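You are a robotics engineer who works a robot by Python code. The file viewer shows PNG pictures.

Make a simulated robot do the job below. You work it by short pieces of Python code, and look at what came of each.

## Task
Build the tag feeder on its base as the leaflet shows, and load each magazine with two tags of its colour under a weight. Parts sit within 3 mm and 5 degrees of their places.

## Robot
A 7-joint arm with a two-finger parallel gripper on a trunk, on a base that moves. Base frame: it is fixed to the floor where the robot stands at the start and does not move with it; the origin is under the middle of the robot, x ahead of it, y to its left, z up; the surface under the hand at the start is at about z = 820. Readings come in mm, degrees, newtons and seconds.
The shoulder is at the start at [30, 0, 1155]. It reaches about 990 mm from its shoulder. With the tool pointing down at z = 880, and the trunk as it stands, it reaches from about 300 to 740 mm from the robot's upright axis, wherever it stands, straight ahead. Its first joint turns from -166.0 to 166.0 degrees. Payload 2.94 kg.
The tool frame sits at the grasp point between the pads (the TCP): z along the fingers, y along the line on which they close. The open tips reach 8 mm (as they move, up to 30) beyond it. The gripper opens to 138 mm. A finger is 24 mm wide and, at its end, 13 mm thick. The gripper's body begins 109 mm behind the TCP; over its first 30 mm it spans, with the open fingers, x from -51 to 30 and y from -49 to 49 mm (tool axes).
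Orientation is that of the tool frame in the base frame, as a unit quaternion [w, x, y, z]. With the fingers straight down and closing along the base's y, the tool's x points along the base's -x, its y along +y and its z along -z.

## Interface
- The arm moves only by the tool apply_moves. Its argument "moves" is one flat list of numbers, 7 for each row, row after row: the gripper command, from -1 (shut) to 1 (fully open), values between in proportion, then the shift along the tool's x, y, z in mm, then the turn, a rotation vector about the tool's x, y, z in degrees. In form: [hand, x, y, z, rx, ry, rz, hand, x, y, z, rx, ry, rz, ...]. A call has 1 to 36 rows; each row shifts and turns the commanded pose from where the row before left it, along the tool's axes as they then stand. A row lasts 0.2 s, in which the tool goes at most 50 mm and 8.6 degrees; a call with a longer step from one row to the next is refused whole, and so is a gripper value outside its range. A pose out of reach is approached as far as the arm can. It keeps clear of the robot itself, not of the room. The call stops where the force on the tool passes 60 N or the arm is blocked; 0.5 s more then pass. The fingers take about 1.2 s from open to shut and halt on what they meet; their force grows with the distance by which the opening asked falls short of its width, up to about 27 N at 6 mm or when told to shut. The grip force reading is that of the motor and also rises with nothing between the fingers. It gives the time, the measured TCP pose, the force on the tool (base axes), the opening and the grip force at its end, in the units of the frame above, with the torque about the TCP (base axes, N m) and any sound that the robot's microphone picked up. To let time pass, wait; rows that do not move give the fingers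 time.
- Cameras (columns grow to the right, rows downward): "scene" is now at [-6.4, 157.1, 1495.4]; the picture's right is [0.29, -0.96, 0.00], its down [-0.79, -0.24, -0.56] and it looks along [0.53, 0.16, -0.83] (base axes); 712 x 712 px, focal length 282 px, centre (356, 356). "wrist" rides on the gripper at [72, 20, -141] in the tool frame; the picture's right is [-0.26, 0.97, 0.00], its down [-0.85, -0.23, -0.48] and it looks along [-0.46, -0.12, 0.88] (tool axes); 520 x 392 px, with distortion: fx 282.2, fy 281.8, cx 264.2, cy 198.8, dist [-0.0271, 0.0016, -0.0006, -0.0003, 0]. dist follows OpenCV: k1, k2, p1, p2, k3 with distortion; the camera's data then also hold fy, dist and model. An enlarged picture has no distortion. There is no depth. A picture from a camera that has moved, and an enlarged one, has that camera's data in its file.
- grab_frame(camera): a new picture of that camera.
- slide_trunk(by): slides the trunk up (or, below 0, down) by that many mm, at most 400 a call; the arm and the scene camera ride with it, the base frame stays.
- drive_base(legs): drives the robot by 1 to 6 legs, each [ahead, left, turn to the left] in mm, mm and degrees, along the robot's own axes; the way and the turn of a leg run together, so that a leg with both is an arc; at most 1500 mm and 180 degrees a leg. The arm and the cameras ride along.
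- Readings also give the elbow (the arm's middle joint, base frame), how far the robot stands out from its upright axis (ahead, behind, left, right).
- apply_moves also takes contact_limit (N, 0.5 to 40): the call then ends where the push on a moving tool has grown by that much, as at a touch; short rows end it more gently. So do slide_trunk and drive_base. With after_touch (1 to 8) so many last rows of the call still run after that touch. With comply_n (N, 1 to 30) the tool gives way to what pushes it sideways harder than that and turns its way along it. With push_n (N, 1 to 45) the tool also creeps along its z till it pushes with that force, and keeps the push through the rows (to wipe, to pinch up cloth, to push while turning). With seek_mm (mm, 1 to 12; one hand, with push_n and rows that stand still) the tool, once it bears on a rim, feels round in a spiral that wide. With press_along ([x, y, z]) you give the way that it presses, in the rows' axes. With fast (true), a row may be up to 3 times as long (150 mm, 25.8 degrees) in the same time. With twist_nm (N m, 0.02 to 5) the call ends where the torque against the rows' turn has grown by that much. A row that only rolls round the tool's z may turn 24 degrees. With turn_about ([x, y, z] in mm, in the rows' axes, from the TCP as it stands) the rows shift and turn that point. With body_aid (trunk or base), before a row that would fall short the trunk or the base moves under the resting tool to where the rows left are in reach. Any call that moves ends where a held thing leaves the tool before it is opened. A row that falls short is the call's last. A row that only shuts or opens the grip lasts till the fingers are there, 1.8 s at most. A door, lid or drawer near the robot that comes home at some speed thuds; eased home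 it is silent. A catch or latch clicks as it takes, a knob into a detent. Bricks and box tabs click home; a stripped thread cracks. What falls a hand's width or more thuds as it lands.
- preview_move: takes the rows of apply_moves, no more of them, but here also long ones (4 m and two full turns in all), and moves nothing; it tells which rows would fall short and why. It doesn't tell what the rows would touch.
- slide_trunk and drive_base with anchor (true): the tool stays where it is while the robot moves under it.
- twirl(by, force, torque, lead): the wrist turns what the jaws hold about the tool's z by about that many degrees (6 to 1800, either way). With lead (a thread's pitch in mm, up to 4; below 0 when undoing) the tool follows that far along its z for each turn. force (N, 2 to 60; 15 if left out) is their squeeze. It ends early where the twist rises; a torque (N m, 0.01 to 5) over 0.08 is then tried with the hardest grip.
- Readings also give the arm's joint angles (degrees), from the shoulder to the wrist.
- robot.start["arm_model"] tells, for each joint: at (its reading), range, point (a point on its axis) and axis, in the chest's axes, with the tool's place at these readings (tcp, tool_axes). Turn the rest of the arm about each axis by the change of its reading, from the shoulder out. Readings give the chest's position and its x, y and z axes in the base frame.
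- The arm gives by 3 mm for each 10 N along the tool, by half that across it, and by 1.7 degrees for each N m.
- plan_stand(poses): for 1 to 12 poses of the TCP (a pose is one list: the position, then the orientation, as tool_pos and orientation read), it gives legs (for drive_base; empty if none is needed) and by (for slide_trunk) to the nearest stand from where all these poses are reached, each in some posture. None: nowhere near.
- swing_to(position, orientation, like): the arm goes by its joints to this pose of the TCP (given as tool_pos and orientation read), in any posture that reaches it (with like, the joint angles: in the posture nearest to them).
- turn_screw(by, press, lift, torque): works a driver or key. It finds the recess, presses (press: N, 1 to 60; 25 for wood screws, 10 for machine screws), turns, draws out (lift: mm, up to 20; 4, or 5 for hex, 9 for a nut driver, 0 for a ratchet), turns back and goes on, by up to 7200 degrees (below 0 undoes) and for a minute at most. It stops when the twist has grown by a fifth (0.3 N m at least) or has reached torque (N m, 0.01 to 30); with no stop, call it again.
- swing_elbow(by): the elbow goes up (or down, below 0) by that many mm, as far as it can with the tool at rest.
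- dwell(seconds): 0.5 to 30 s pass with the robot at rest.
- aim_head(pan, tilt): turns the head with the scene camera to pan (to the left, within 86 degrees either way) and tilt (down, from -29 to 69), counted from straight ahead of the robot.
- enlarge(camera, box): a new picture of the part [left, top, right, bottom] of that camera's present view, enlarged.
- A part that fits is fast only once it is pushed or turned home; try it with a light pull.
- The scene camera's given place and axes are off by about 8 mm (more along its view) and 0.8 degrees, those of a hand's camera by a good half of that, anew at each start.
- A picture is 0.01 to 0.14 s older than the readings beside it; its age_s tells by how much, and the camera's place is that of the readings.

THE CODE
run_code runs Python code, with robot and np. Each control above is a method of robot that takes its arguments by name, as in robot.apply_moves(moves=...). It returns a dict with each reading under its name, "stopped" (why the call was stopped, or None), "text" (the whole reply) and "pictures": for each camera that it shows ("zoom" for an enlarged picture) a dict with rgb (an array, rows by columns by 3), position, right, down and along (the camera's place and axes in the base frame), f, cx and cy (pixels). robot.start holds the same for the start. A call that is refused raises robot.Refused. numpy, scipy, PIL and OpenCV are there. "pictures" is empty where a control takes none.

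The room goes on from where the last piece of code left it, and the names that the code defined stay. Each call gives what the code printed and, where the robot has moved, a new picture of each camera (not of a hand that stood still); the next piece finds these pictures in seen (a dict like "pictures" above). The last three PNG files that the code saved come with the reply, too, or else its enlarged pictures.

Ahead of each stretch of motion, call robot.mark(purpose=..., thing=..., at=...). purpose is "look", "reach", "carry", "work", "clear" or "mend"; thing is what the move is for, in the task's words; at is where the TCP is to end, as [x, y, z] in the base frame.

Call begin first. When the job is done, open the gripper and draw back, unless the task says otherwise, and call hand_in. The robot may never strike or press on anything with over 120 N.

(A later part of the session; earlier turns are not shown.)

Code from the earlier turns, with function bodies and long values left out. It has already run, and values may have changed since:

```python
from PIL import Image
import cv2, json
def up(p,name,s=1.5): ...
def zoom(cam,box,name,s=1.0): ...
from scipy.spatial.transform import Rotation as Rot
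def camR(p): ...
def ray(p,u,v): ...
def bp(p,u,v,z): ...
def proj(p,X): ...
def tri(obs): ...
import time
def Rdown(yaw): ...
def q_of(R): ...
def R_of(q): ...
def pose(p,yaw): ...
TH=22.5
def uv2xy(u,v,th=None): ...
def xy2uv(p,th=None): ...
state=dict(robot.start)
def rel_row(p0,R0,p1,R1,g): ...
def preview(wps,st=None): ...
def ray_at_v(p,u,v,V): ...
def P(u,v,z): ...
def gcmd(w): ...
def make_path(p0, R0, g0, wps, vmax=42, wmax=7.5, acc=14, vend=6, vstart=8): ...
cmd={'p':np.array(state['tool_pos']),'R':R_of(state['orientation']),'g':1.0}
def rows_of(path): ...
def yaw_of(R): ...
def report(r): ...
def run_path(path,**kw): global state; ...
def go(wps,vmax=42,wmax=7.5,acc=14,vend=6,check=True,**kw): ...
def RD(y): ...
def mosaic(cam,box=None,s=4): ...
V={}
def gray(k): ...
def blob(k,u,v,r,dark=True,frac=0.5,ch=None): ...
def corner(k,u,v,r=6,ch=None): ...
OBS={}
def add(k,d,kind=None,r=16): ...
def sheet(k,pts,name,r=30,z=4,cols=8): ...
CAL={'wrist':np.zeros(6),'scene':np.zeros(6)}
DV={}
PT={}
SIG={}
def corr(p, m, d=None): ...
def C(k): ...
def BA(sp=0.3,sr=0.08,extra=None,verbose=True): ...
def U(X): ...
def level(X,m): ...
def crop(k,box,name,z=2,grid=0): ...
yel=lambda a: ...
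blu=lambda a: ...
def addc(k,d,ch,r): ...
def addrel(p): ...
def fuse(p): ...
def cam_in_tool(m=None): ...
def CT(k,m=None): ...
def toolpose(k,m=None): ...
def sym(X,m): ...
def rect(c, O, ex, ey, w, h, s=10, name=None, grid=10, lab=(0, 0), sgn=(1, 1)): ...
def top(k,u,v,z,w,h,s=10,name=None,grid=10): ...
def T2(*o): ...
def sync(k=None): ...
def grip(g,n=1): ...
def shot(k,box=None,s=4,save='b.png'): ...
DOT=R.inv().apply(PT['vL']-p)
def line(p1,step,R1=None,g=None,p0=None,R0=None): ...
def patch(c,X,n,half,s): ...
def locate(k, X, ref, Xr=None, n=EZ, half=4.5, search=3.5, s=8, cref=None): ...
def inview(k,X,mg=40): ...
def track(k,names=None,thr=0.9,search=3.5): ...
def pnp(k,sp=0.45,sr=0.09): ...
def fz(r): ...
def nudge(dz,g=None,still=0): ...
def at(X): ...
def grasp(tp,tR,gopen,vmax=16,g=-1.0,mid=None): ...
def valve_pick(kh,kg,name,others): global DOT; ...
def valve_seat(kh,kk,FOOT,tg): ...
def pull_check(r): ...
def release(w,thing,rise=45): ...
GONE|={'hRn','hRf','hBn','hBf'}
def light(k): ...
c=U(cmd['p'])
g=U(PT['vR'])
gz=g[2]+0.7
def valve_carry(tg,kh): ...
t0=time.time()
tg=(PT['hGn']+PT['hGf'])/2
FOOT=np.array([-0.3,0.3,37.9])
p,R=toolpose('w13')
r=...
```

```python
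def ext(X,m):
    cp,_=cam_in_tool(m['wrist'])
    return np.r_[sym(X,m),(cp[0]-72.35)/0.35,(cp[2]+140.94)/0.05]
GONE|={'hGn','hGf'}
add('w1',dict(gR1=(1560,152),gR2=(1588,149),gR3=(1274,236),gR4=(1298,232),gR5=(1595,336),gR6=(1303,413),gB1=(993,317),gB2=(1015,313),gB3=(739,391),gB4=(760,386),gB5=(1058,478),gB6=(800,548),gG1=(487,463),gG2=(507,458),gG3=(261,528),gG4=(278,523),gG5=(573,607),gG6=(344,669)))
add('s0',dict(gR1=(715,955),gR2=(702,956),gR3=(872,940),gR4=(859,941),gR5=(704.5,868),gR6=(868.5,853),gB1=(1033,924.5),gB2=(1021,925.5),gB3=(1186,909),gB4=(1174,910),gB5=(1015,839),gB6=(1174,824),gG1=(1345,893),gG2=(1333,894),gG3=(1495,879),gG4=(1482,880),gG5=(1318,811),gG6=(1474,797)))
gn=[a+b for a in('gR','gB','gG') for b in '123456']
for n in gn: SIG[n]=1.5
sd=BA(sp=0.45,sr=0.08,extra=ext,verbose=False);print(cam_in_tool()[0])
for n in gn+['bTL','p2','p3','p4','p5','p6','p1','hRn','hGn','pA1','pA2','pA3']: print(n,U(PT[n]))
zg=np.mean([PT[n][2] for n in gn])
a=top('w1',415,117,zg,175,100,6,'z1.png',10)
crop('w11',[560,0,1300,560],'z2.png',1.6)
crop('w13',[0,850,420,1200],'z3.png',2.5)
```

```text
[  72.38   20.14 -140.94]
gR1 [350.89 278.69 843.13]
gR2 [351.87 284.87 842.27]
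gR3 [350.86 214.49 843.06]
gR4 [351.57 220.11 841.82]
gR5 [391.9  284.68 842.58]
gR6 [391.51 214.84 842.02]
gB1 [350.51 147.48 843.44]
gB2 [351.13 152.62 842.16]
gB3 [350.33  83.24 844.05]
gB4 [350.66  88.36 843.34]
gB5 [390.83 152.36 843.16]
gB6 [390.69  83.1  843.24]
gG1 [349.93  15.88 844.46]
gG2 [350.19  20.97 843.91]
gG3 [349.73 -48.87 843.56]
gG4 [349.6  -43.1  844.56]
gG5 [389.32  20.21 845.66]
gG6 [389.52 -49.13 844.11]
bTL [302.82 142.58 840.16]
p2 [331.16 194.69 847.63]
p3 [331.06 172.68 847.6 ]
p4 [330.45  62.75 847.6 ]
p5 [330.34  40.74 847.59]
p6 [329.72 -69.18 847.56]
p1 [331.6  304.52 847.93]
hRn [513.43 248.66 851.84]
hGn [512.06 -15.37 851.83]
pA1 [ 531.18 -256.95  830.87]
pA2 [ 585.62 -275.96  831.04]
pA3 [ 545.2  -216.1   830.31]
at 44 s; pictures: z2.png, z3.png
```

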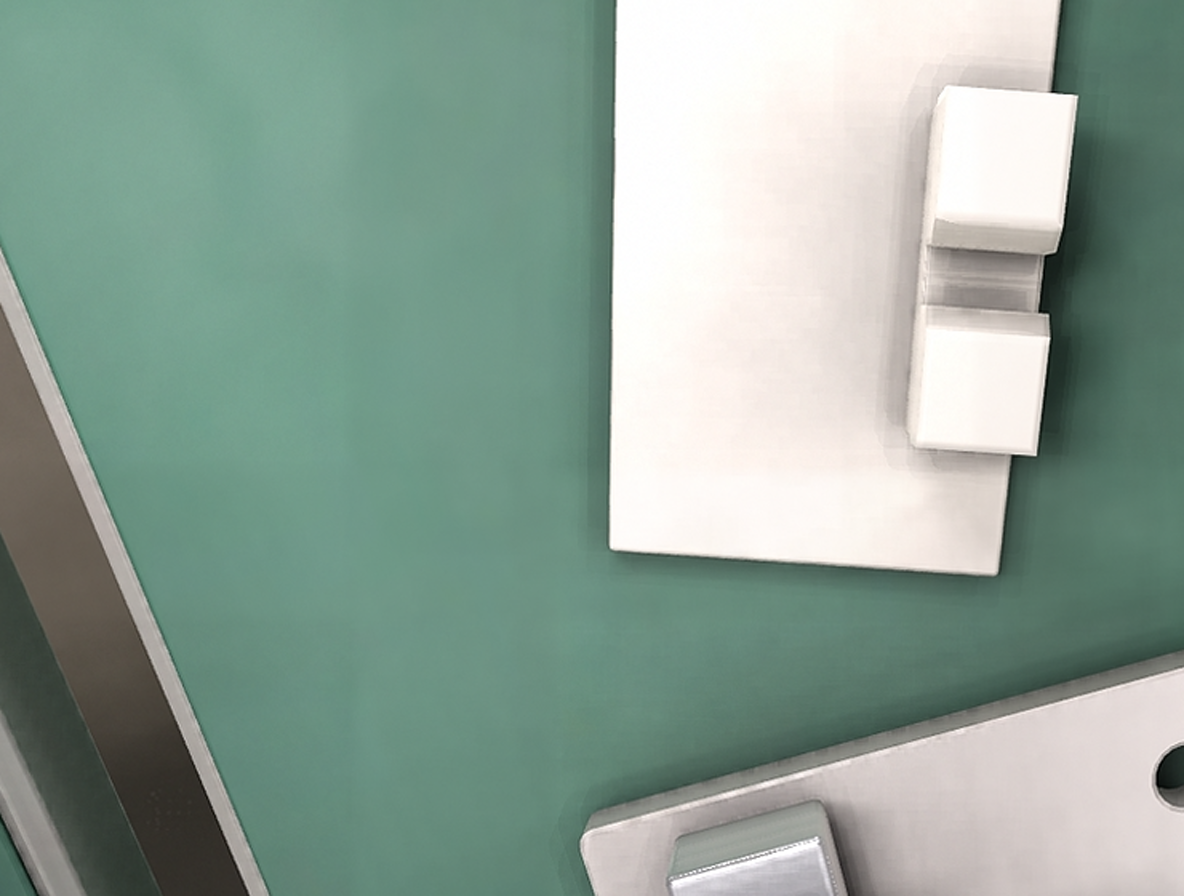

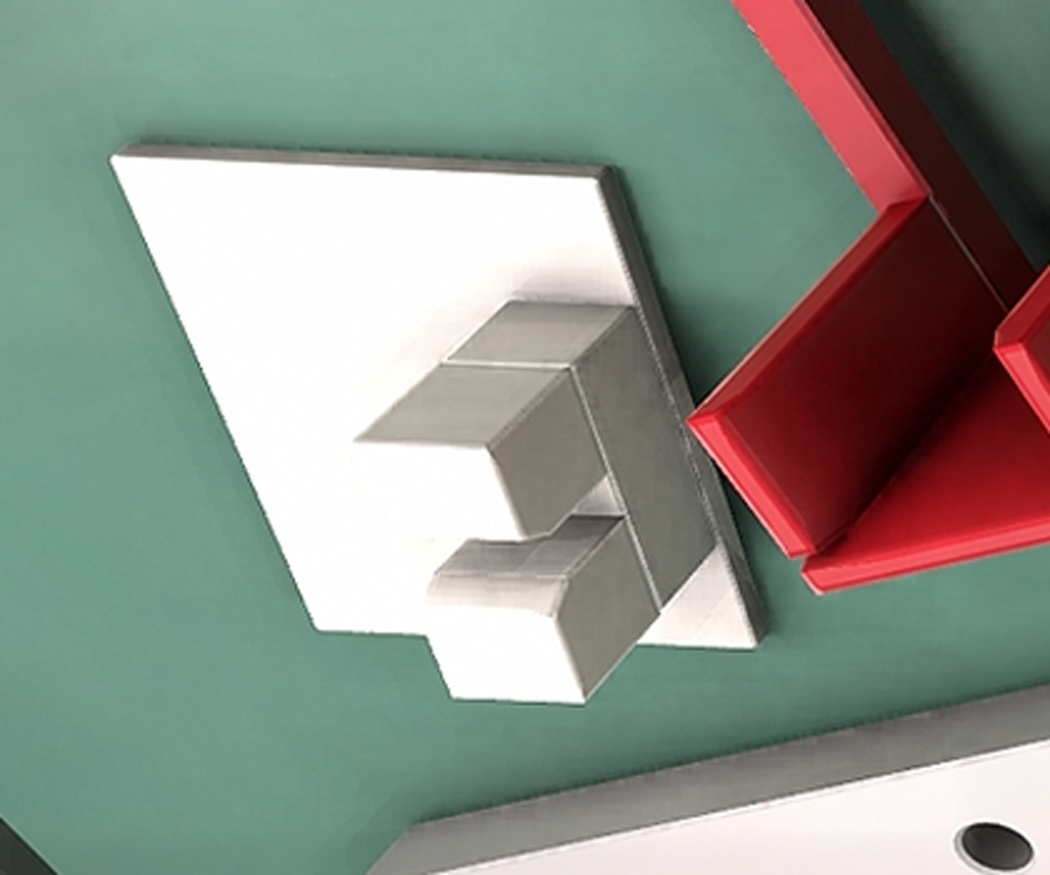

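View /workdir/runs/start0/z1.png

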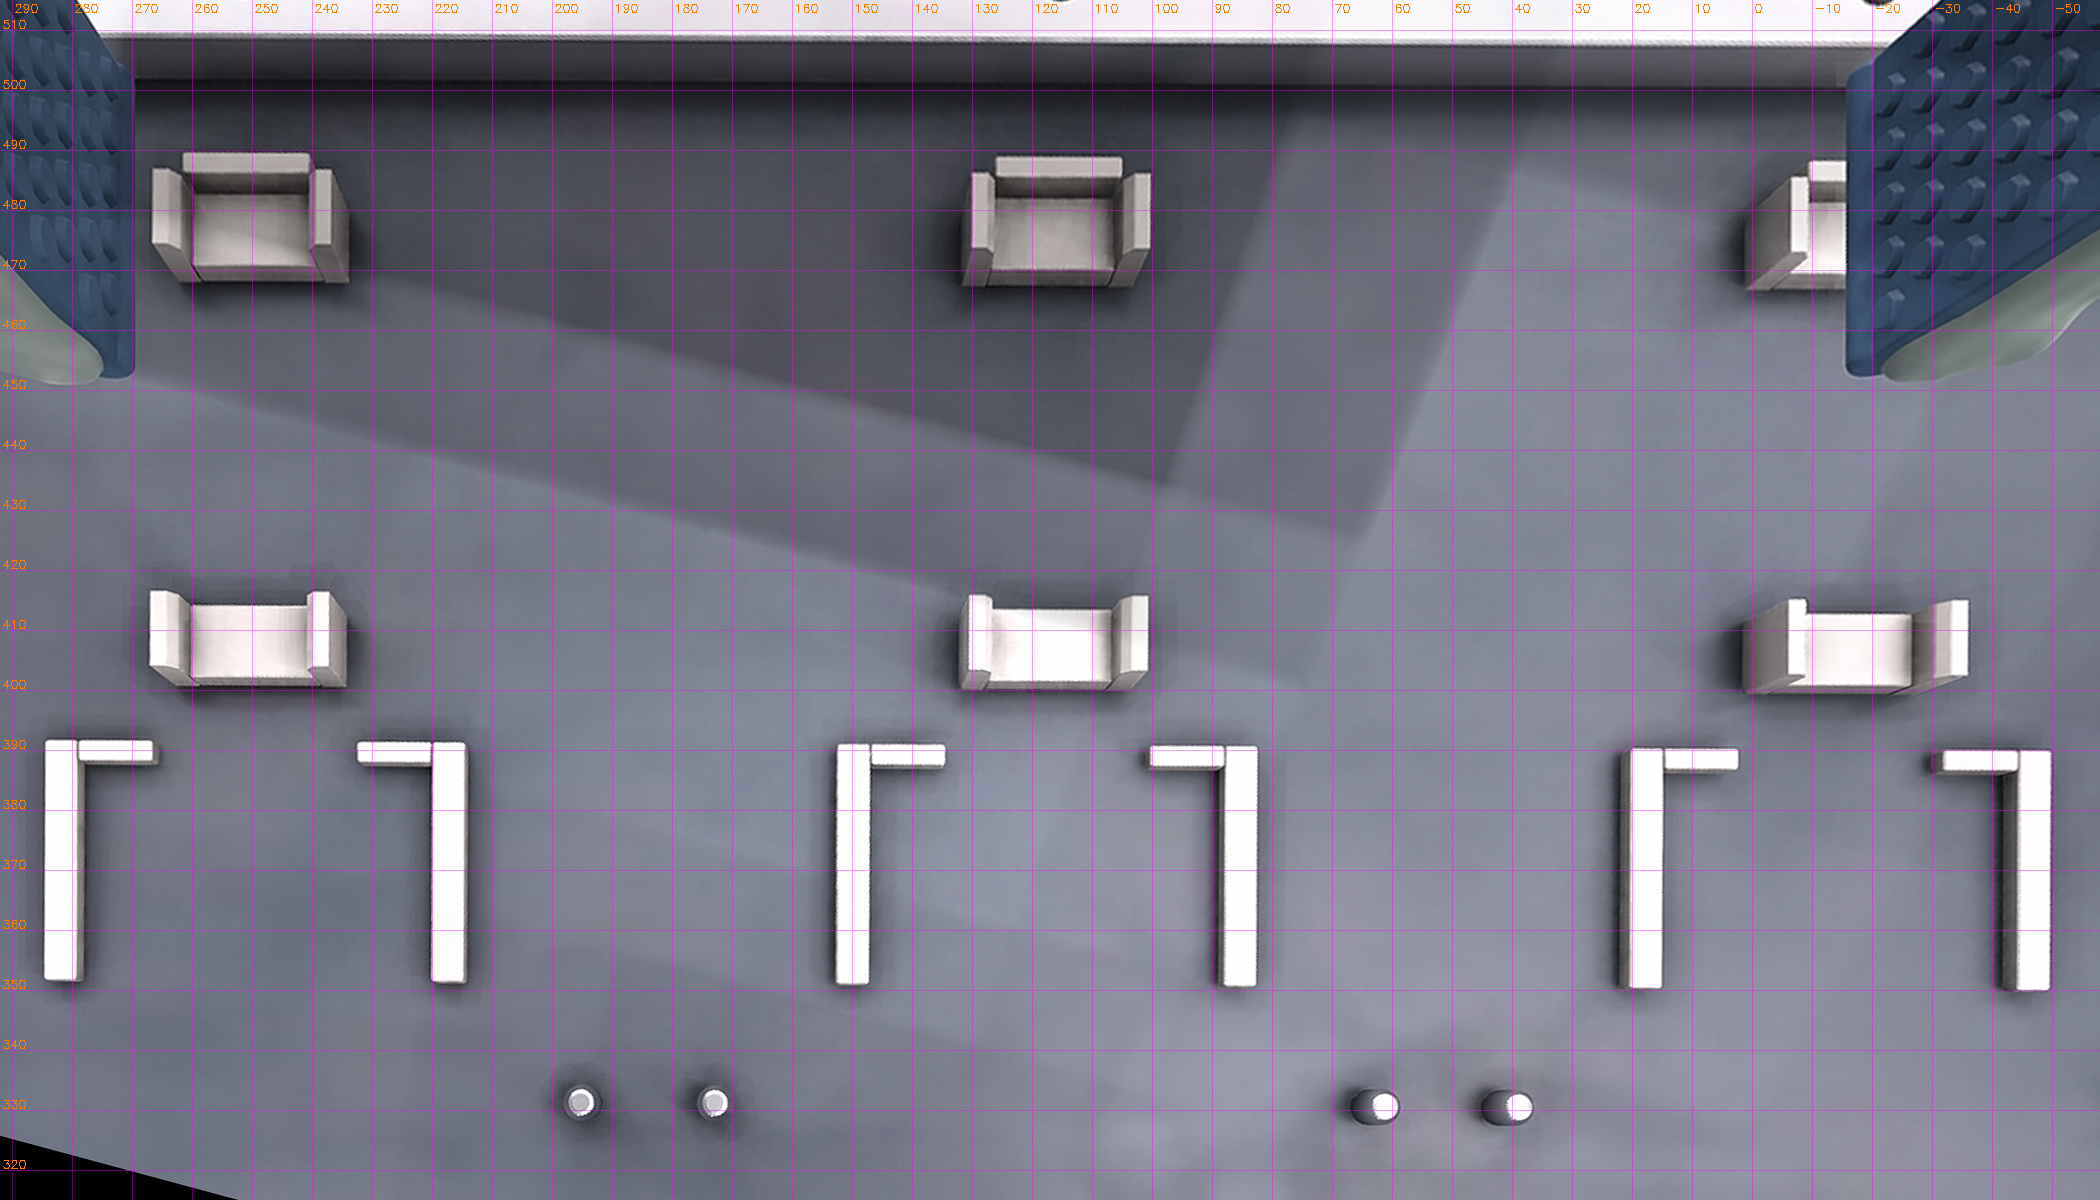

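```python
print(T2('w11',560+947/1.6,87/1.6,'w13',355/2.5,850+441/2.5),T2('w11',560+1078/1.6,95/1.6,'w13',490/2.5,850+447/2.5))
print(T2('w11',560+915/1.6,447/1.6,'w13',452/2.5,850+698/2.5),T2('w11',560+1037/1.6,456/1.6,'w13',585/2.5,850+702/2.5))
print(T2('w11',560+610/1.6,549/1.6,'w13',315/2.5,850+630/2.5),T2('w11',560+997/1.6,575/1.6,'w13',755/2.5,850+648/2.5))
ims=[top(k,752,-237,838.3,75,50,7,None,10) for k in('w11','w2','s0','w13')]
Image.fromarray(np.vstack([np.hstack(ims[:2]),np.hstack(ims[2:])])).save('z1.png')
```

```text
(array([ 554.79, -231.48,  851.63]), [0.1, 0.1]) (array([ 558.51, -220.16,  851.88]), [0.03, 0.03])
(array([ 583.  , -241.37,  852.43]), [0.07, 0.07]) (array([ 586.93, -229.96,  852.3 ]), [0.0, 0.0])
(array([ 585.63, -275.9 ,  831.24]), [0.04, 0.04]) (array([ 599.9 , -234.68,  831.08]), [0.01, 0.01])
at 44 s; pictures: none, as the robot has not moved
```

View /workdir/runs/start0/z1.png

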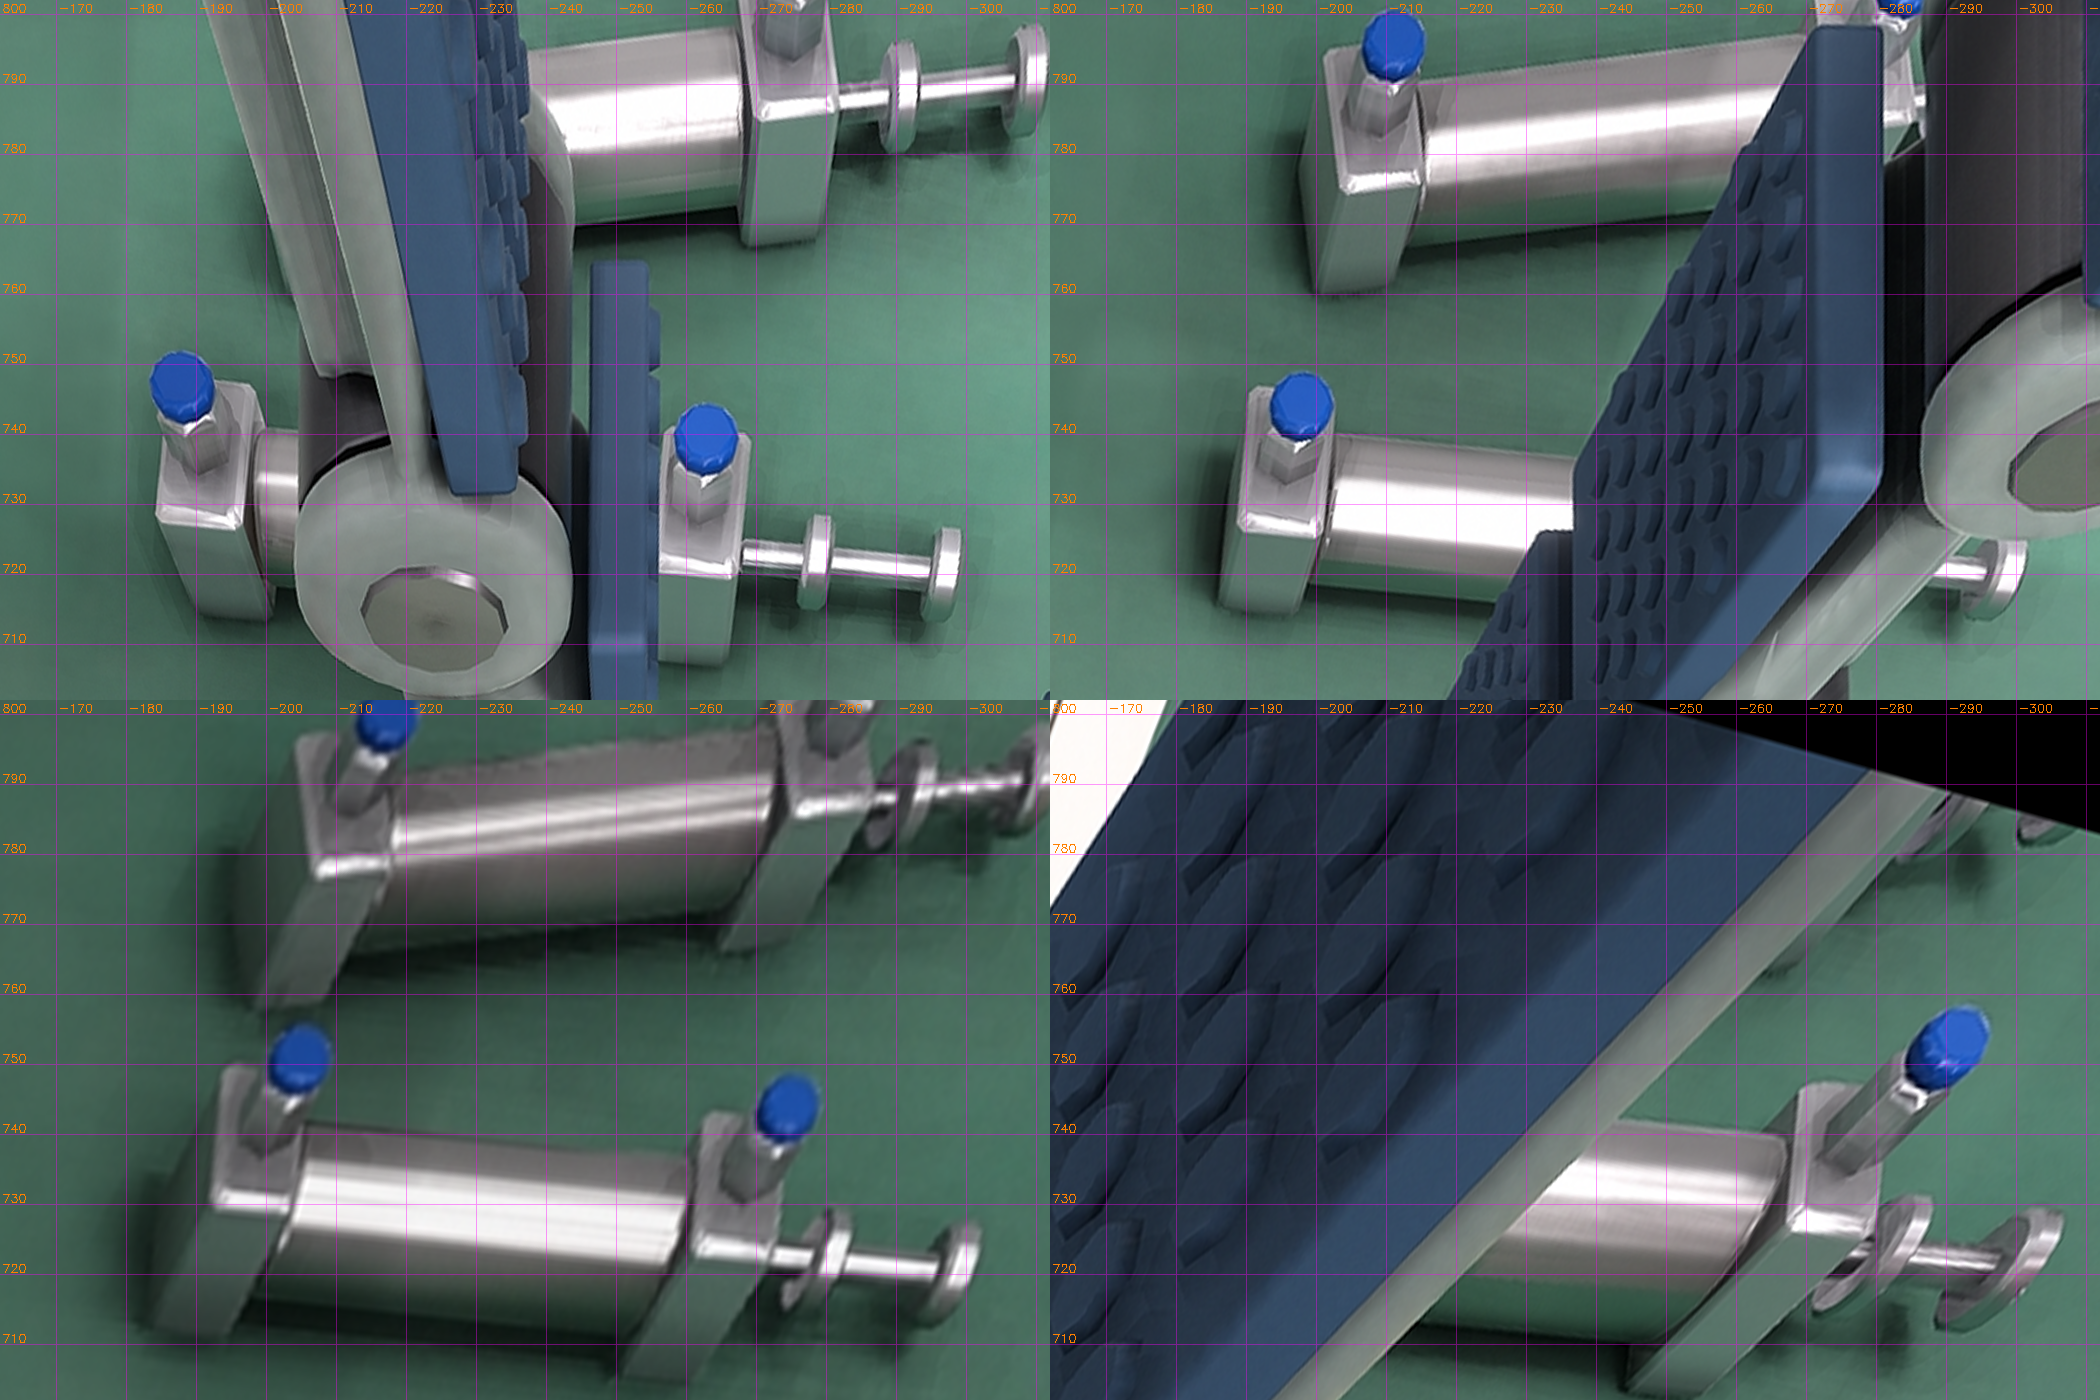

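```python
def at_y(c,u,v,Y):
    o,d=ray(c,u,v);return o+d*(Y-o[1])/d[1]
print('toe',bp(C('w0'),780,400,10),'heel',bp(C('w0'),700,195,10),'foot outer',bp(C('w0'),800,330,5))
for Y in(150,180): print('knee cap',at_y(C('w0'),718,522,Y),'knee front',at_y(C('w0'),725,595,Y),'hip',at_y(C('w0'),218,250,Y),'hip front',at_y(C('w0'),290,415,Y),'chest low front',at_y(C('w0'),217,885,Y),'thigh front',at_y(C('w0'),520,600,Y-50))
print('table leg R',U(bp(C('w0'),640,690,0)),U(bp(C('w0'),665,710,0)),'L',U(bp(C('w0'),1205,235,0)),U(bp(C('w0'),1235,203,0)))
print('edge',U(bp(C('w0'),1000,530,828.3)),U(bp(C('s0'),1000,1232,828.3)))
print('back',U(bp(C('s0'),1600,132,828.3)),U(bp(C('s0'),350,215,828.3)))
for n,ps in {'B':[(1603,778),(1633,864),(1758,848)],'L':[(1332,415),(1244,516),(1451,521),(1361,615)]}.items():
    for a in ps: print(n,U(bp(C('s0' if n=='B' else 'w0'),*a,831)))
ims=[top('s0',395,-135,831,45,45,8,None,10),top('w1',395,-135,831,45,45,8,None,10),top('w0',303,437,831,45,45,8,None,10)]
Image.fromarray(np.hstack(ims)).save('z1.png')
```

```text
toe [100.75 124.74  10.  ] heel [-92.39 120.6   10.  ] foot outer [ 43.78 167.63   5.  ]
knee cap [133.88 150.   390.31] knee front [176.4  150.   435.27] hip [-71.32 150.   767.27] hip front [-13.93 150.   778.58] chest low front [103.15 150.   928.16] thigh front [108.55 100.   602.95]
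knee cap [119.14 180.   473.9 ] knee front [157.37 180.   514.34] hip [-65.39 180.   812.9 ] hip front [-13.79 180.   823.06] chest low front [ 91.5  180.   957.58] thigh front [ 98.11 130.   656.19]
table leg R [ 274.93 -283.31    0.  ] [ 310.43 -279.04    0.  ] L [281.23 507.55   0.  ] [275.91 545.7    0.  ]
edge [232.04 338.37 828.3 ] [231.31 171.15 828.3 ]
back [ 825.53 -229.46  828.3 ] [829.89 495.23 828.3 ]
B [ 398.87 -112.83  831.  ]
B [ 355.92 -114.39  831.  ]
B [ 357.52 -171.16  831.  ]
L [268.7  450.38 831.  ]
L [279.15 408.88 831.  ]
L [324.34 464.81 831.  ]
L [335.01 422.77 831.  ]
at 44 s; pictures: none, as the robot has not moved
```

View /workdir/runs/start0/z1.png

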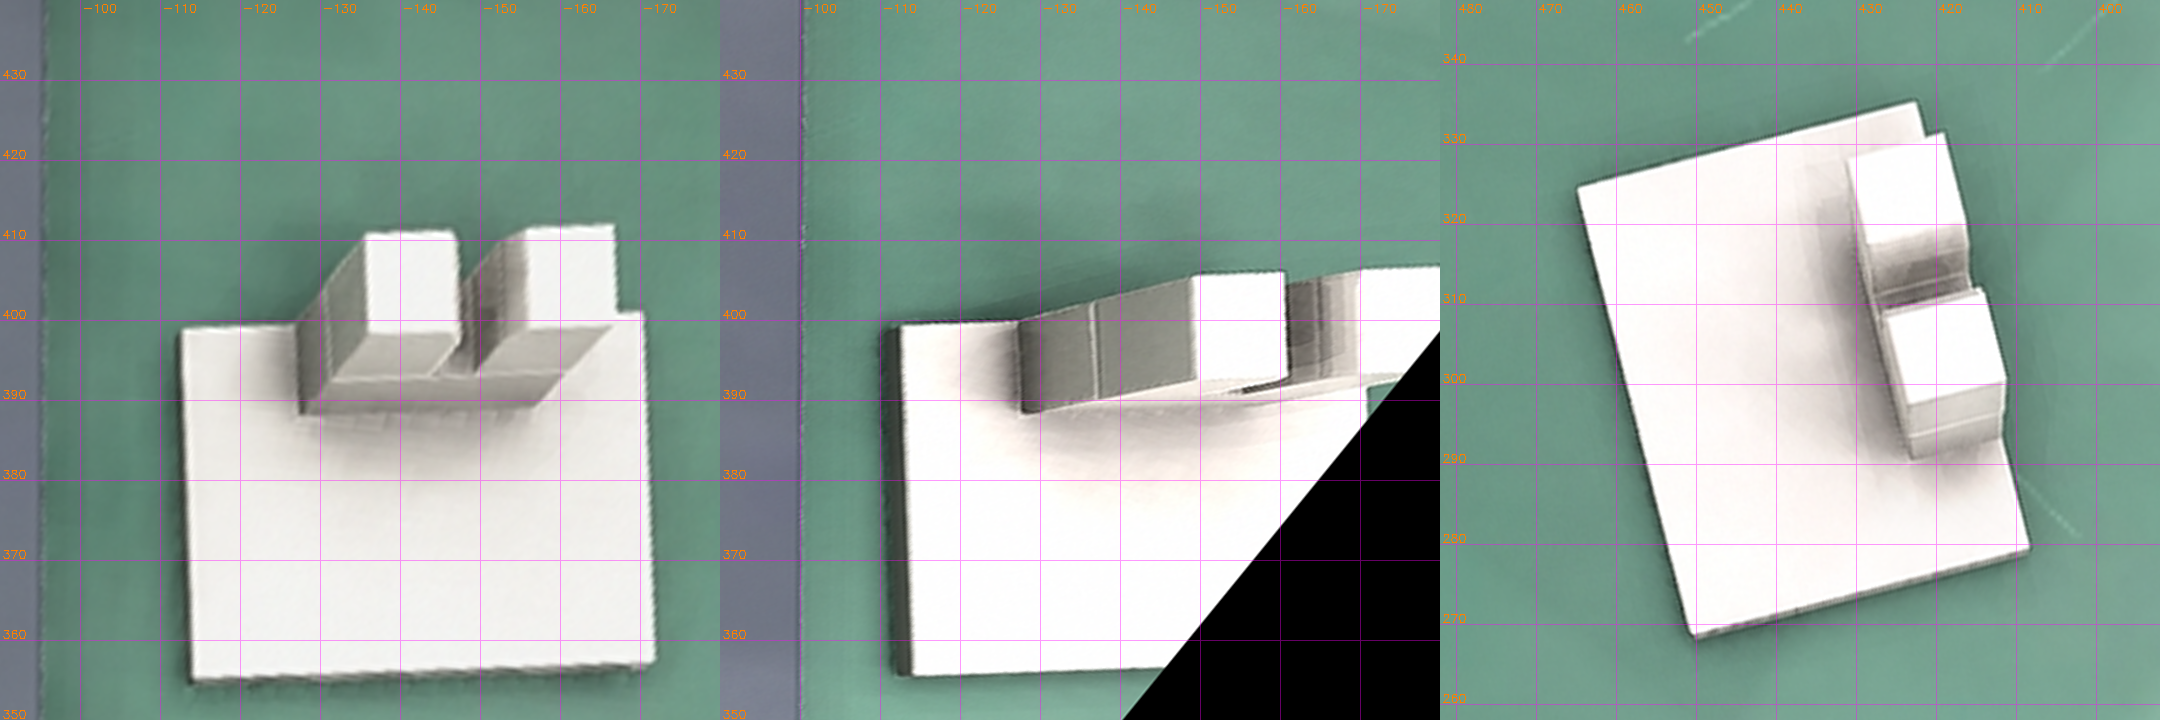

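```python
add('w11',dict(pA4=(560+997/1.6,575/1.6)));add('w13',dict(pA4=(755/2.5,850+648/2.5)));add('w2',dict(pA4=(729,469.5)))
PT['pA4']=P(599.9,-234.68,831.08)
release(44,'valve')
c=U(cmd['p'])
robot.mark(purpose='reach',thing='pusher',at=at(P(570.8,-230.7,856)))
r=go([(P(c[0],c[1],932),RD(0),gcmd(44),20),(P(570.8,-230.7,925),RD(70.8),gcmd(44),30),(P(570.8,-230.7,886),RD(70.8),gcmd(44))])
shot('w15');track('w15');pnp('w15')
```

```text
tmp tool [523.75 -16.32 890.22] yaw -0.38
t 45.5 uvz [523.67 -16.45 889.9 ] yaw -0.35 err [-0.03 -0.15 -0.32] [0.11 0.07 0.03] F [0.2, -0.9, 0.1] T [-0.04, 0.01, 0.05] w 43.8 gf 0.1 stop None
   joints [1.6, 43.0, 31.0, 102.8, -30.6, 42.8, 23.4] elbow [297.3, 10.0, 1396.0] chest [0.3, 0.2, 1154.4] {'mean force': [0.32, -0.01, 0.33], "joints allow a turn about the tool's z of": [220.0, -220.0]}
tmp tool [523.67 -16.37 890.2 ] yaw -0.37
t 48.6 uvz [ 572.2  -230.63  890.8 ] yaw 70.98 err [1.26 0.6  4.8 ] [-0.39 -0.42  0.19] F [0.0, 1.3, -0.2] T [0.0, 0.03, -0.01] w 43.8 gf 0.1 stop None
   joints [25.7, 58.3, 44.1, 80.9, -44.4, 58.5, -65.2] elbow [327.4, -116.9, 1323.0] chest [0.3, 0.1, 1154.9] {"joints allow a turn about the tool's z of": [300.0, -120.0]}
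w15 tool [ 572.17 -230.43  891.14] yaw 70.82 tilt [ 0.41 -0.38]
w15 tracked [('lfR', 0.98, 0.9), ('pA1', 1.0, 0.6), ('pA2', 1.0, 0.7), ('pA4', 0.99, 0.7)]
w15 DV [ 0.18 -0.42  0.15 -0.04 -0.03 -0.04] err {'lfR': 0.2, 'pA1': 0.5, 'pA2': 0.3, 'pA4': 0.3}
w15 tool [ 572.24 -231.03  891.25] yaw 70.78 tilt [ 0.24 -0.55]
at 49 s; pictures: scene, wrist
```

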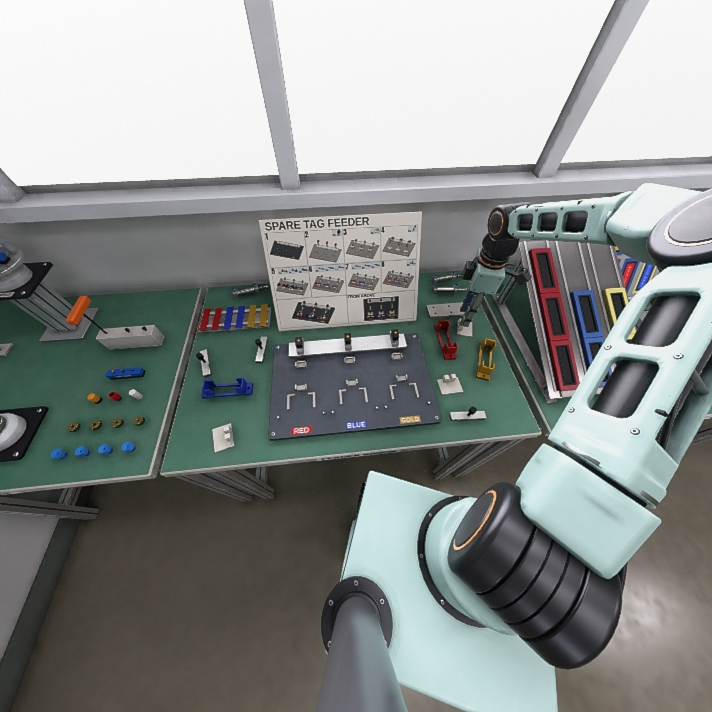

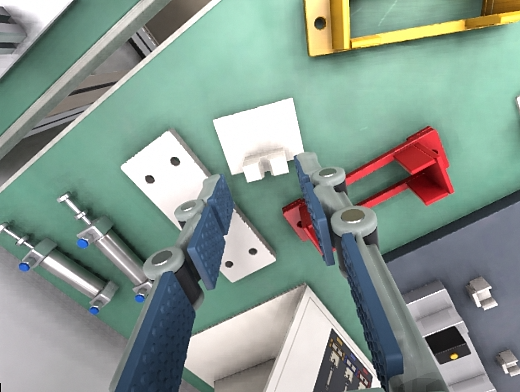

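View /workdir/runs/start0/b.png

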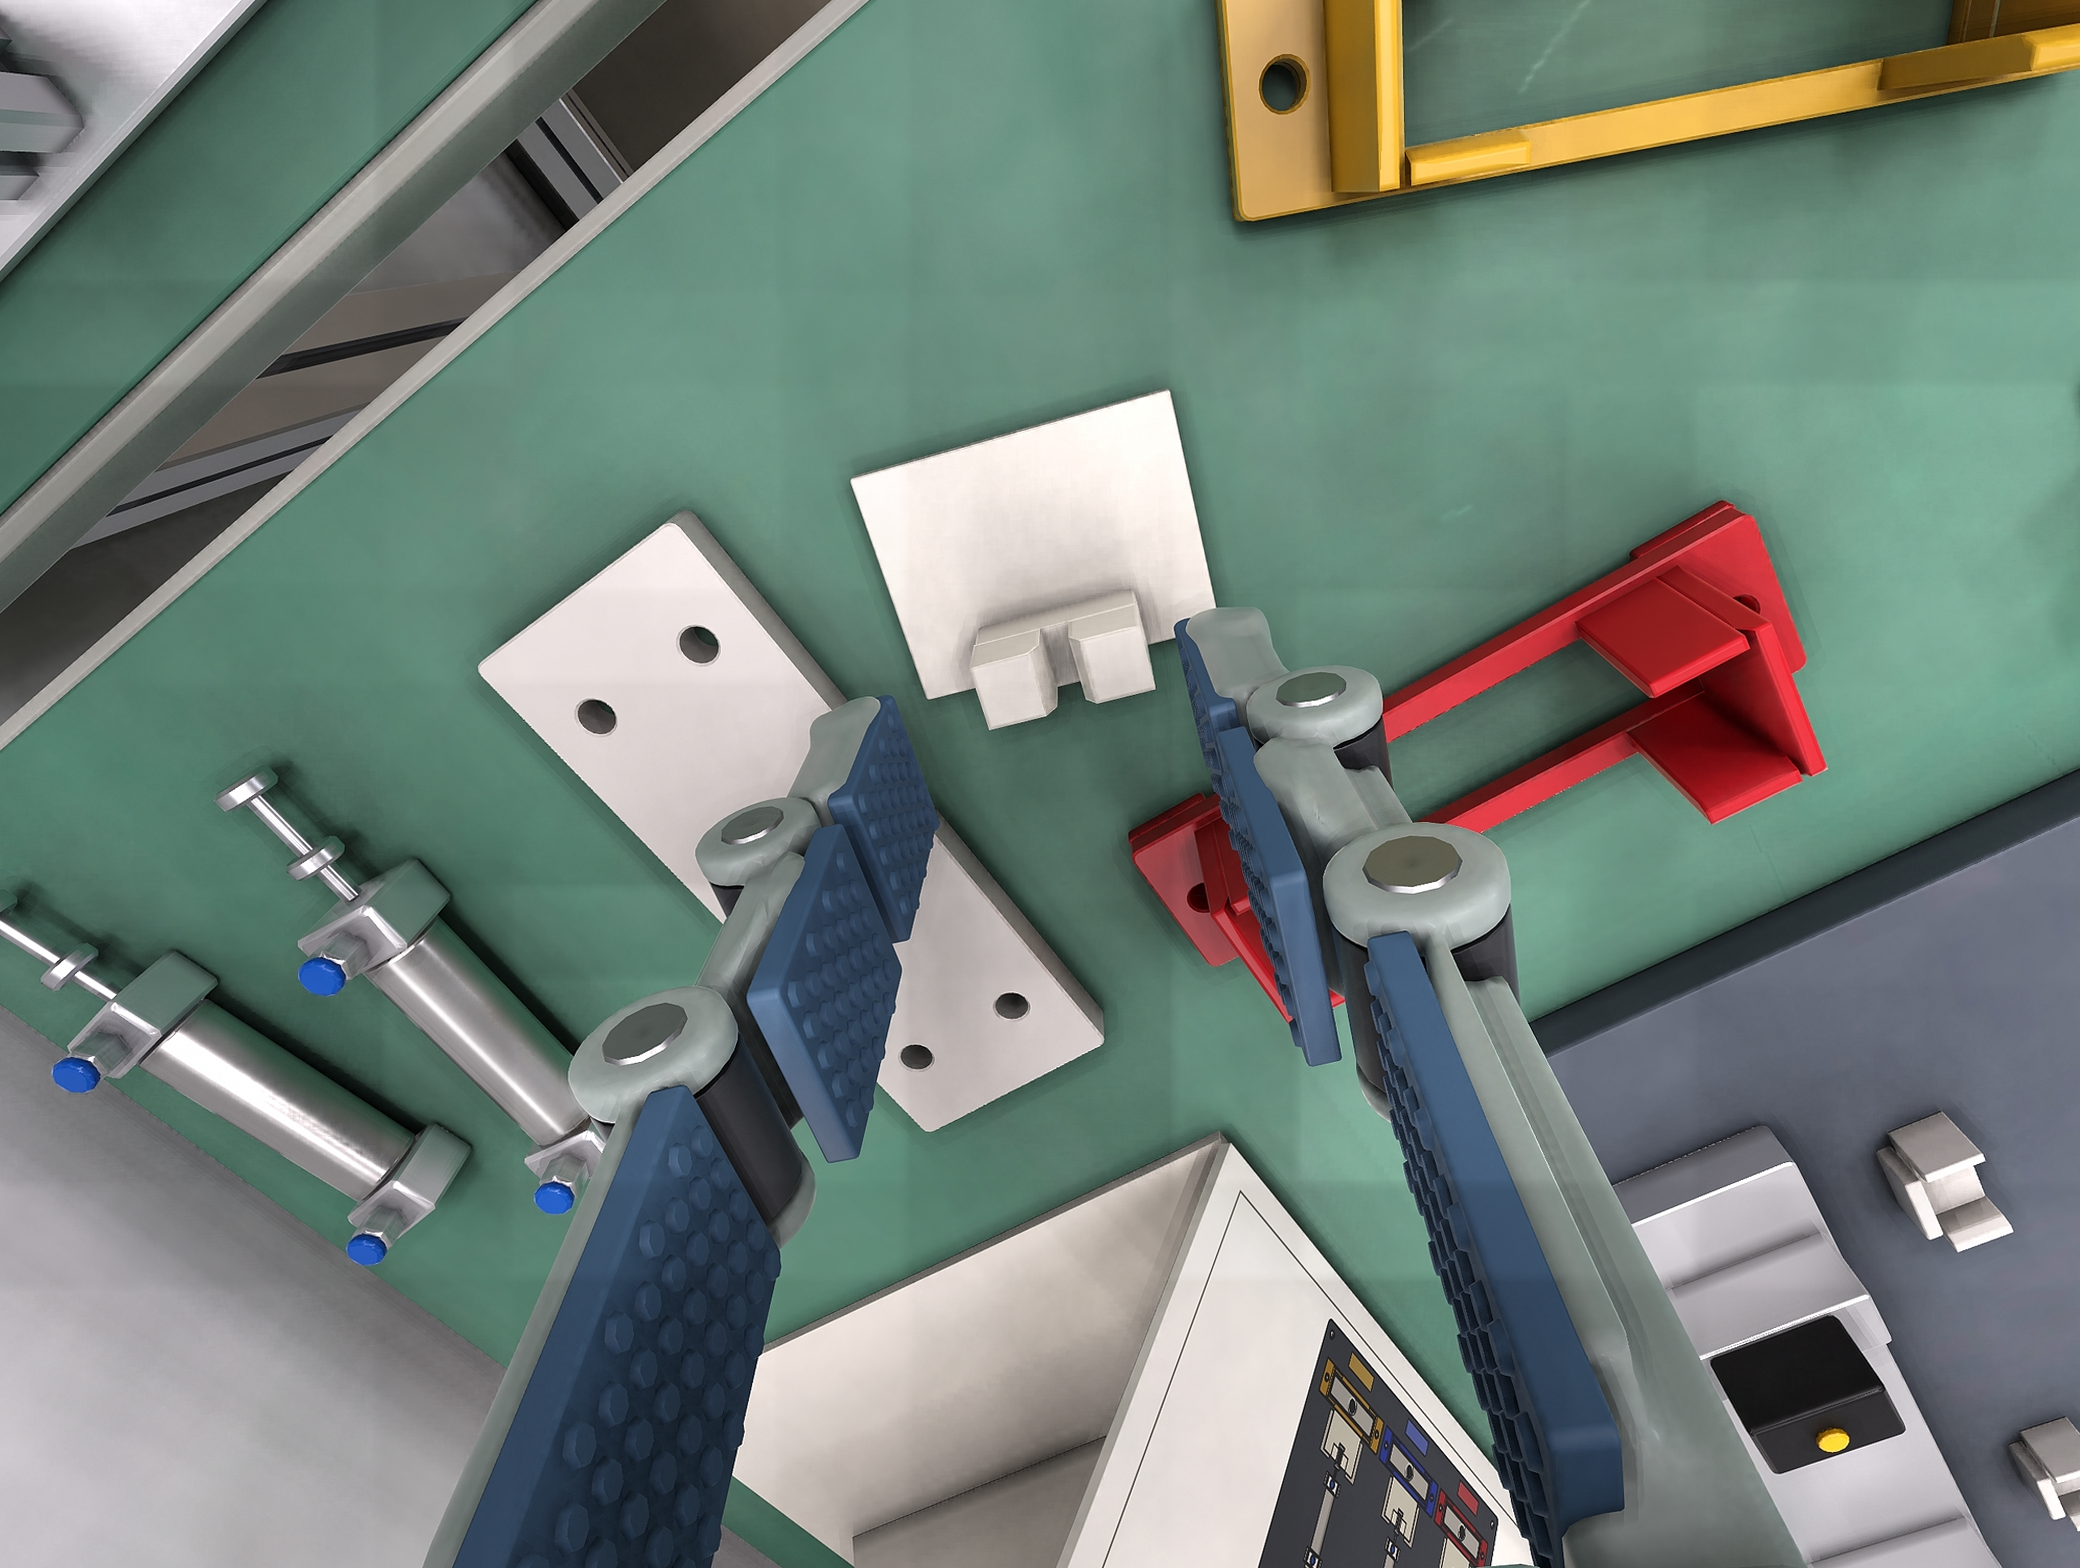

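```python
addc('w15',dict(c2f=(322,975),c2b=(554,1197),c1f=(76,1074),c1b=(367,1249)),blu,34)
OBS.pop(('w2','c1f'),None)
for n,X in dict(c2b=P(729,-193,858),c2f=P(723,-261,858)).items():
    a=proj(C('w11'),X)[0];addc('w11',{n:tuple(a)},blu,30)
for n in('c2f','c1f','c1b'): PT.pop(n,None)
sd=BA(sp=0.45,sr=0.08,extra=ext,verbose=False);print(cam_in_tool()[0],CAL['wrist'])
for n in['c2b','c2f','c1b','c1f','pA1','pA2','pA3','pA4']: print(n,U(PT[n]))
def frame_from(front_l,front_r,back_r):
    w=front_l-front_r;w[2]=0;w/=np.linalg.norm(w);f=np.array([w[1],-w[0],0])
    return (front_l+front_r)/2+f*(43.6-6),np.degrees(np.arctan2(f[1],f[0]))-TH
fc,yw=frame_from(PT['pA1'],PT['pA2'],PT['pA4']);print(U(fc),yw)
sync('w15');fc[2]=856
r=grasp(fc,RD(yw),gcmd(41),vmax=18)
assert 27<r['width']<32
light('g');p,R=toolpose('g');PZ=p[2]-831.0;print('plate top below TCP',PZ)
GONE|={'pA1','pA2','pA3','pA4'}
sync('g')
# stations: centre line and heading of the base
BY=-0.31
def station(i): # 0 red, 1 blue, 2 gold: origin midway between the pins
    o=(PT['p3']+PT['p4'])/2;o[2]=0
    return o+Rdown(TH+BY).apply([0,132*(1-i),0])
def SP(i,a,b,z): return station(i)+Rdown(TH+BY).apply([-a,b,0])+[0,0,z]
print([U(SP(i,0,0,0)) for i in range(3)],[U(SP(i,196-13,0,0)) for i in range(3)],U(PT['hRn']),U(PT['hGn']))
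```

```text
moved w11 c2b (1522.8164091847118, 963.1114388082128)
moved w11 c2f (1196.057872350537, 1007.2964322677396)
[  72.5    20.2  -140.94] [ 0.29 -0.16  0.5   0.03  0.07 -0.05]
c2b [ 729.19 -193.9   858.34]
c2f [ 722.41 -261.5   858.39]
c1b [ 776.36 -206.03  858.5 ]
c1f [ 784.47 -273.43  858.58]
pA1 [ 531.   -256.89  830.84]
pA2 [ 585.37 -275.87  830.99]
pA3 [ 544.99 -216.06  830.23]
pA4 [ 599.6  -234.58  831.05]
[ 570.57 -230.88  830.91] 70.76323472488255
t 50.3 uvz [ 569.8  -229.09  855.6 ] yaw 70.82 err [-1.4   1.36 -0.4 ] [0.07 0.25 0.06] F [0.1, -0.6, -0.1] T [0.01, 0.01, -0.01] w 29.9 gf 26.5 stop None
   joints [25.0, 61.4, 42.2, 80.6, -45.4, 55.9, -65.0] elbow [336.0, -120.3, 1306.6] chest [0.3, 0.2, 1154.9] {"joints allow a turn about the tool's z of": [300.0, -120.0]}
g tool [ 569.69 -228.98  856.37] yaw 70.77
plate top below TCP 25.36890077764906
[array([331.25, 249.76,   0.  ]), array([330.54, 117.76,   0.  ]), array([329.83, -14.24,   0.  ])] [array([514.25, 248.77,   0.  ]), array([513.54, 116.77,   0.  ]), array([512.82, -15.23,   0.  ])] [513.21 248.71 851.79] [511.84 -15.32 851.77]
at 50 s; pictures: scene, wrist
```

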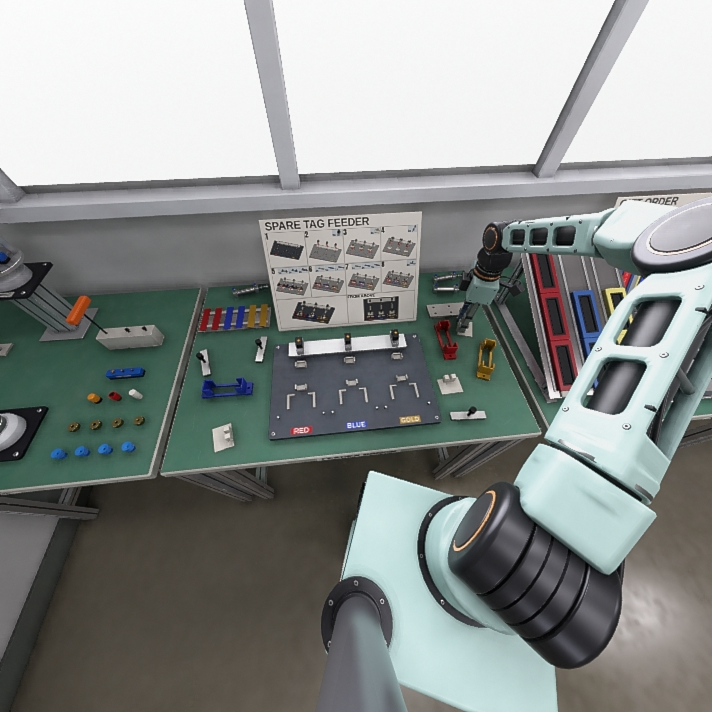

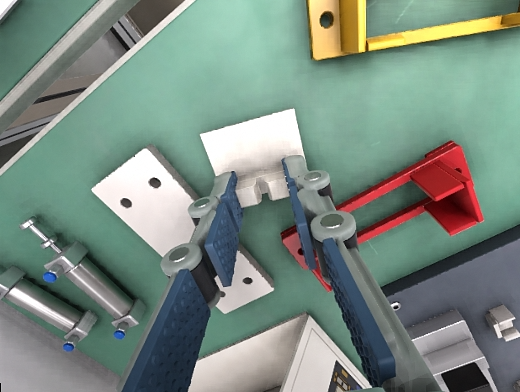

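```python
ZB=840.1;ZT=828.4
def syncp(k):
    p,R=toolpose(k);dy=yaw_of(R)-yaw_of(cmd['R']);cmd.update(p=p,R=Rot.from_euler('z',dy,degrees=True)*cmd['R'])
def fit_line(c,O,ex,ey,a_rng,b0,half=2.5,s=10,ch=None,sign=1,n=14):
    # edge near the line b=b0 of the plane O+a*ex+b*ey; gives the points (a,b)
    A=np.linspace(*a_rng,n);b=np.arange(-half,half,1/s)+b0;out=[]
    for a in A:
        X=np.array(O,float)+np.array(ex,float)*(a+np.array([-.4,0,.4]))[:,None,None]+np.array(ey,float)*b[None,:,None]
        uv=(proj(c,X.reshape(-1,3))-.5).astype(np.float32).reshape(3,-1,2)
        im=cv2.remap(c['rgb'],uv[...,0],uv[...,1],cv2.INTER_CUBIC).astype(float).mean(0)
        g=im.mean(1) if ch is None else ch(im);d=np.convolve(np.gradient(g)*sign,[.25,.5,.25],'same');i=d[3:-3].argmax()+3
        w=d[i-3:i+4].clip(0);out.append((a,(b[i-3:i+4]*w).sum()/w.sum()))
    out=np.array(out);k=np.polyfit(*out.T,1);e=out[:,1]-np.polyval(k,out[:,0]);m=np.abs(e)<max(0.12,2*np.median(np.abs(e)));k=np.polyfit(*out[m].T,1)
    return k,float(np.std(e[m]))
red=lambda im:im[...,0]
def pusher_in_hand(k,z,x0=37.6):
    c=CT(k);O=[0,0,z]
    kf,e1=fit_line(c,O,[0,1,0],[1,0,0],(-24,24),x0,4,ch=red,sign=-1)
    kl,e2=fit_line(c,O,[1,0,0],[0,1,0],(22,34),28.8,2.2,ch=red,sign=-1)
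    kr,e3=fit_line(c,O,[1,0,0],[0,1,0],(22,34),-28.8,2.2,ch=red,sign=1)
    yl,yr=np.polyval(kl,30),np.polyval(kr,30);yc=(yl+yr)/2;xf=np.polyval(kf,yc);ang=-np.degrees(np.arctan(kf[0]))
    print('front x',round(xf,2),'y',round(yl,2),round(yr,2),'width',round(yl-yr,2),'angle about tool z',round(ang,2),'fit',round(e1,2),round(e2,2),round(e3,2))
    t=np.radians(ang);cen=np.array([xf-21.8,yc-(30-(xf-21.8))*np.sin(t),z+2.5])
    return cen,ang
def pusher_carry(i,k,via=()):
    c=U(cmd['p']);tz=ZB+2.5+PZ;t=SP(i,49.7,0,tz)
    robot.mark(purpose='carry',thing='pusher',at=at(t))
    wps=[(P(c[0],c[1],918),cmd['R'],-1,22)]+list(via)+[(t+[0,0,45],RD(BY),-1,30),(t+[0,0,13],RD(BY),-1)]
    go(wps,vend=5);shot(k);track(k);pnp(k)
pusher_carry(1,'w16')
cen,ang=pusher_in_hand('w16',PZ)
p,R=toolpose('w16');print('plate centre',U(p+R.apply(cen)),'yaw',yaw_of(R)-TH-ang,'target',U(SP(1,55.7-21.8,0,ZB)))
```

```text
t 53.9 uvz [378.59 114.11 880.8 ] yaw -0.6 err [-0.23 -3.76 -0.17] [-0.07 -0.25 -0.29] F [-0.1, -0.4, -0.2] T [-0.02, -0.01, -0.01] w 29.9 gf 26.7 stop None
   joints [-17.7, 31.1, 28.1, 128.0, -32.1, 27.5, 49.4] elbow [228.9, 79.8, 1447.6] chest [-0.4, -0.2, 1156.1] {"joints allow a turn about the tool's z of": [210.0, -250.0]}
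w16 tool [379.11 114.19 880.74] yaw -0.62 tilt [0.17 0.01]
w16 tracked [('bBR', 1.0, 1.4), ('bTL', 0.99, 0.9), ('bTR', 0.99, 1.2), ('gBL', 1.0, 1.7), ('gTL', 1.0, 1.7), ('p2', 0.96, 0.9), ('p3', 0.94, 1.0), ('p4', 0.97, 1.5), ('p5', 0.97, 1.7), ('sBR', 0.94, 2.2), ('gB2', 0.96, 1.0), ('gB5', 0.92, 2.7), ('gG1', 1.0, 1.7), ('gG2', 0.98, 1.6), ('gG3', 1.0, 2.2), ('gG4', 0.97, 1.8), ('gG5', 0.99, 1.9), ('gG6', 1.0, 2.3), ('gR3', 0.97, 0.9), ('gR4', 0.99, 0.6), ('gR6', 0.98, 1.1)]
w16 DV [-0.39  0.94 -0.74  0.02 -0.08  0.23] err {'bBR': 1.2, 'bTL': 0.6, 'bTR': 0.6, 'gBL': 0.3, 'gTL': 0.3, 'p2': 0.6, 'p3': 0.7, 'p4': 0.7, 'p5': 0.9, 'sBR': 0.9, 'gB2': 1.6, 'gB5': 14.0, 'gG1': 0.6, 'gG2': 0.9, 'gG3': 1.1, 'gG4': 1.6, 'gG5': 1.4, 'gG6': 1.1, 'gR3': 0.5, 'gR4': 3.3, 'gR6': 3.2}
w16 tool [379.39 115.47 880.11] yaw -0.39 tilt [ 0.24 -0.07]
front x 38.41 y 28.61 -29.31 width 57.92 angle about tool z -0.29 fit 0.01 0.01 0.14
plate centre [362.9  115.26 852.17] yaw -0.09993780553500226 target [364.44 117.58 840.1 ]
at 54 s; pictures: scene, wrist
```

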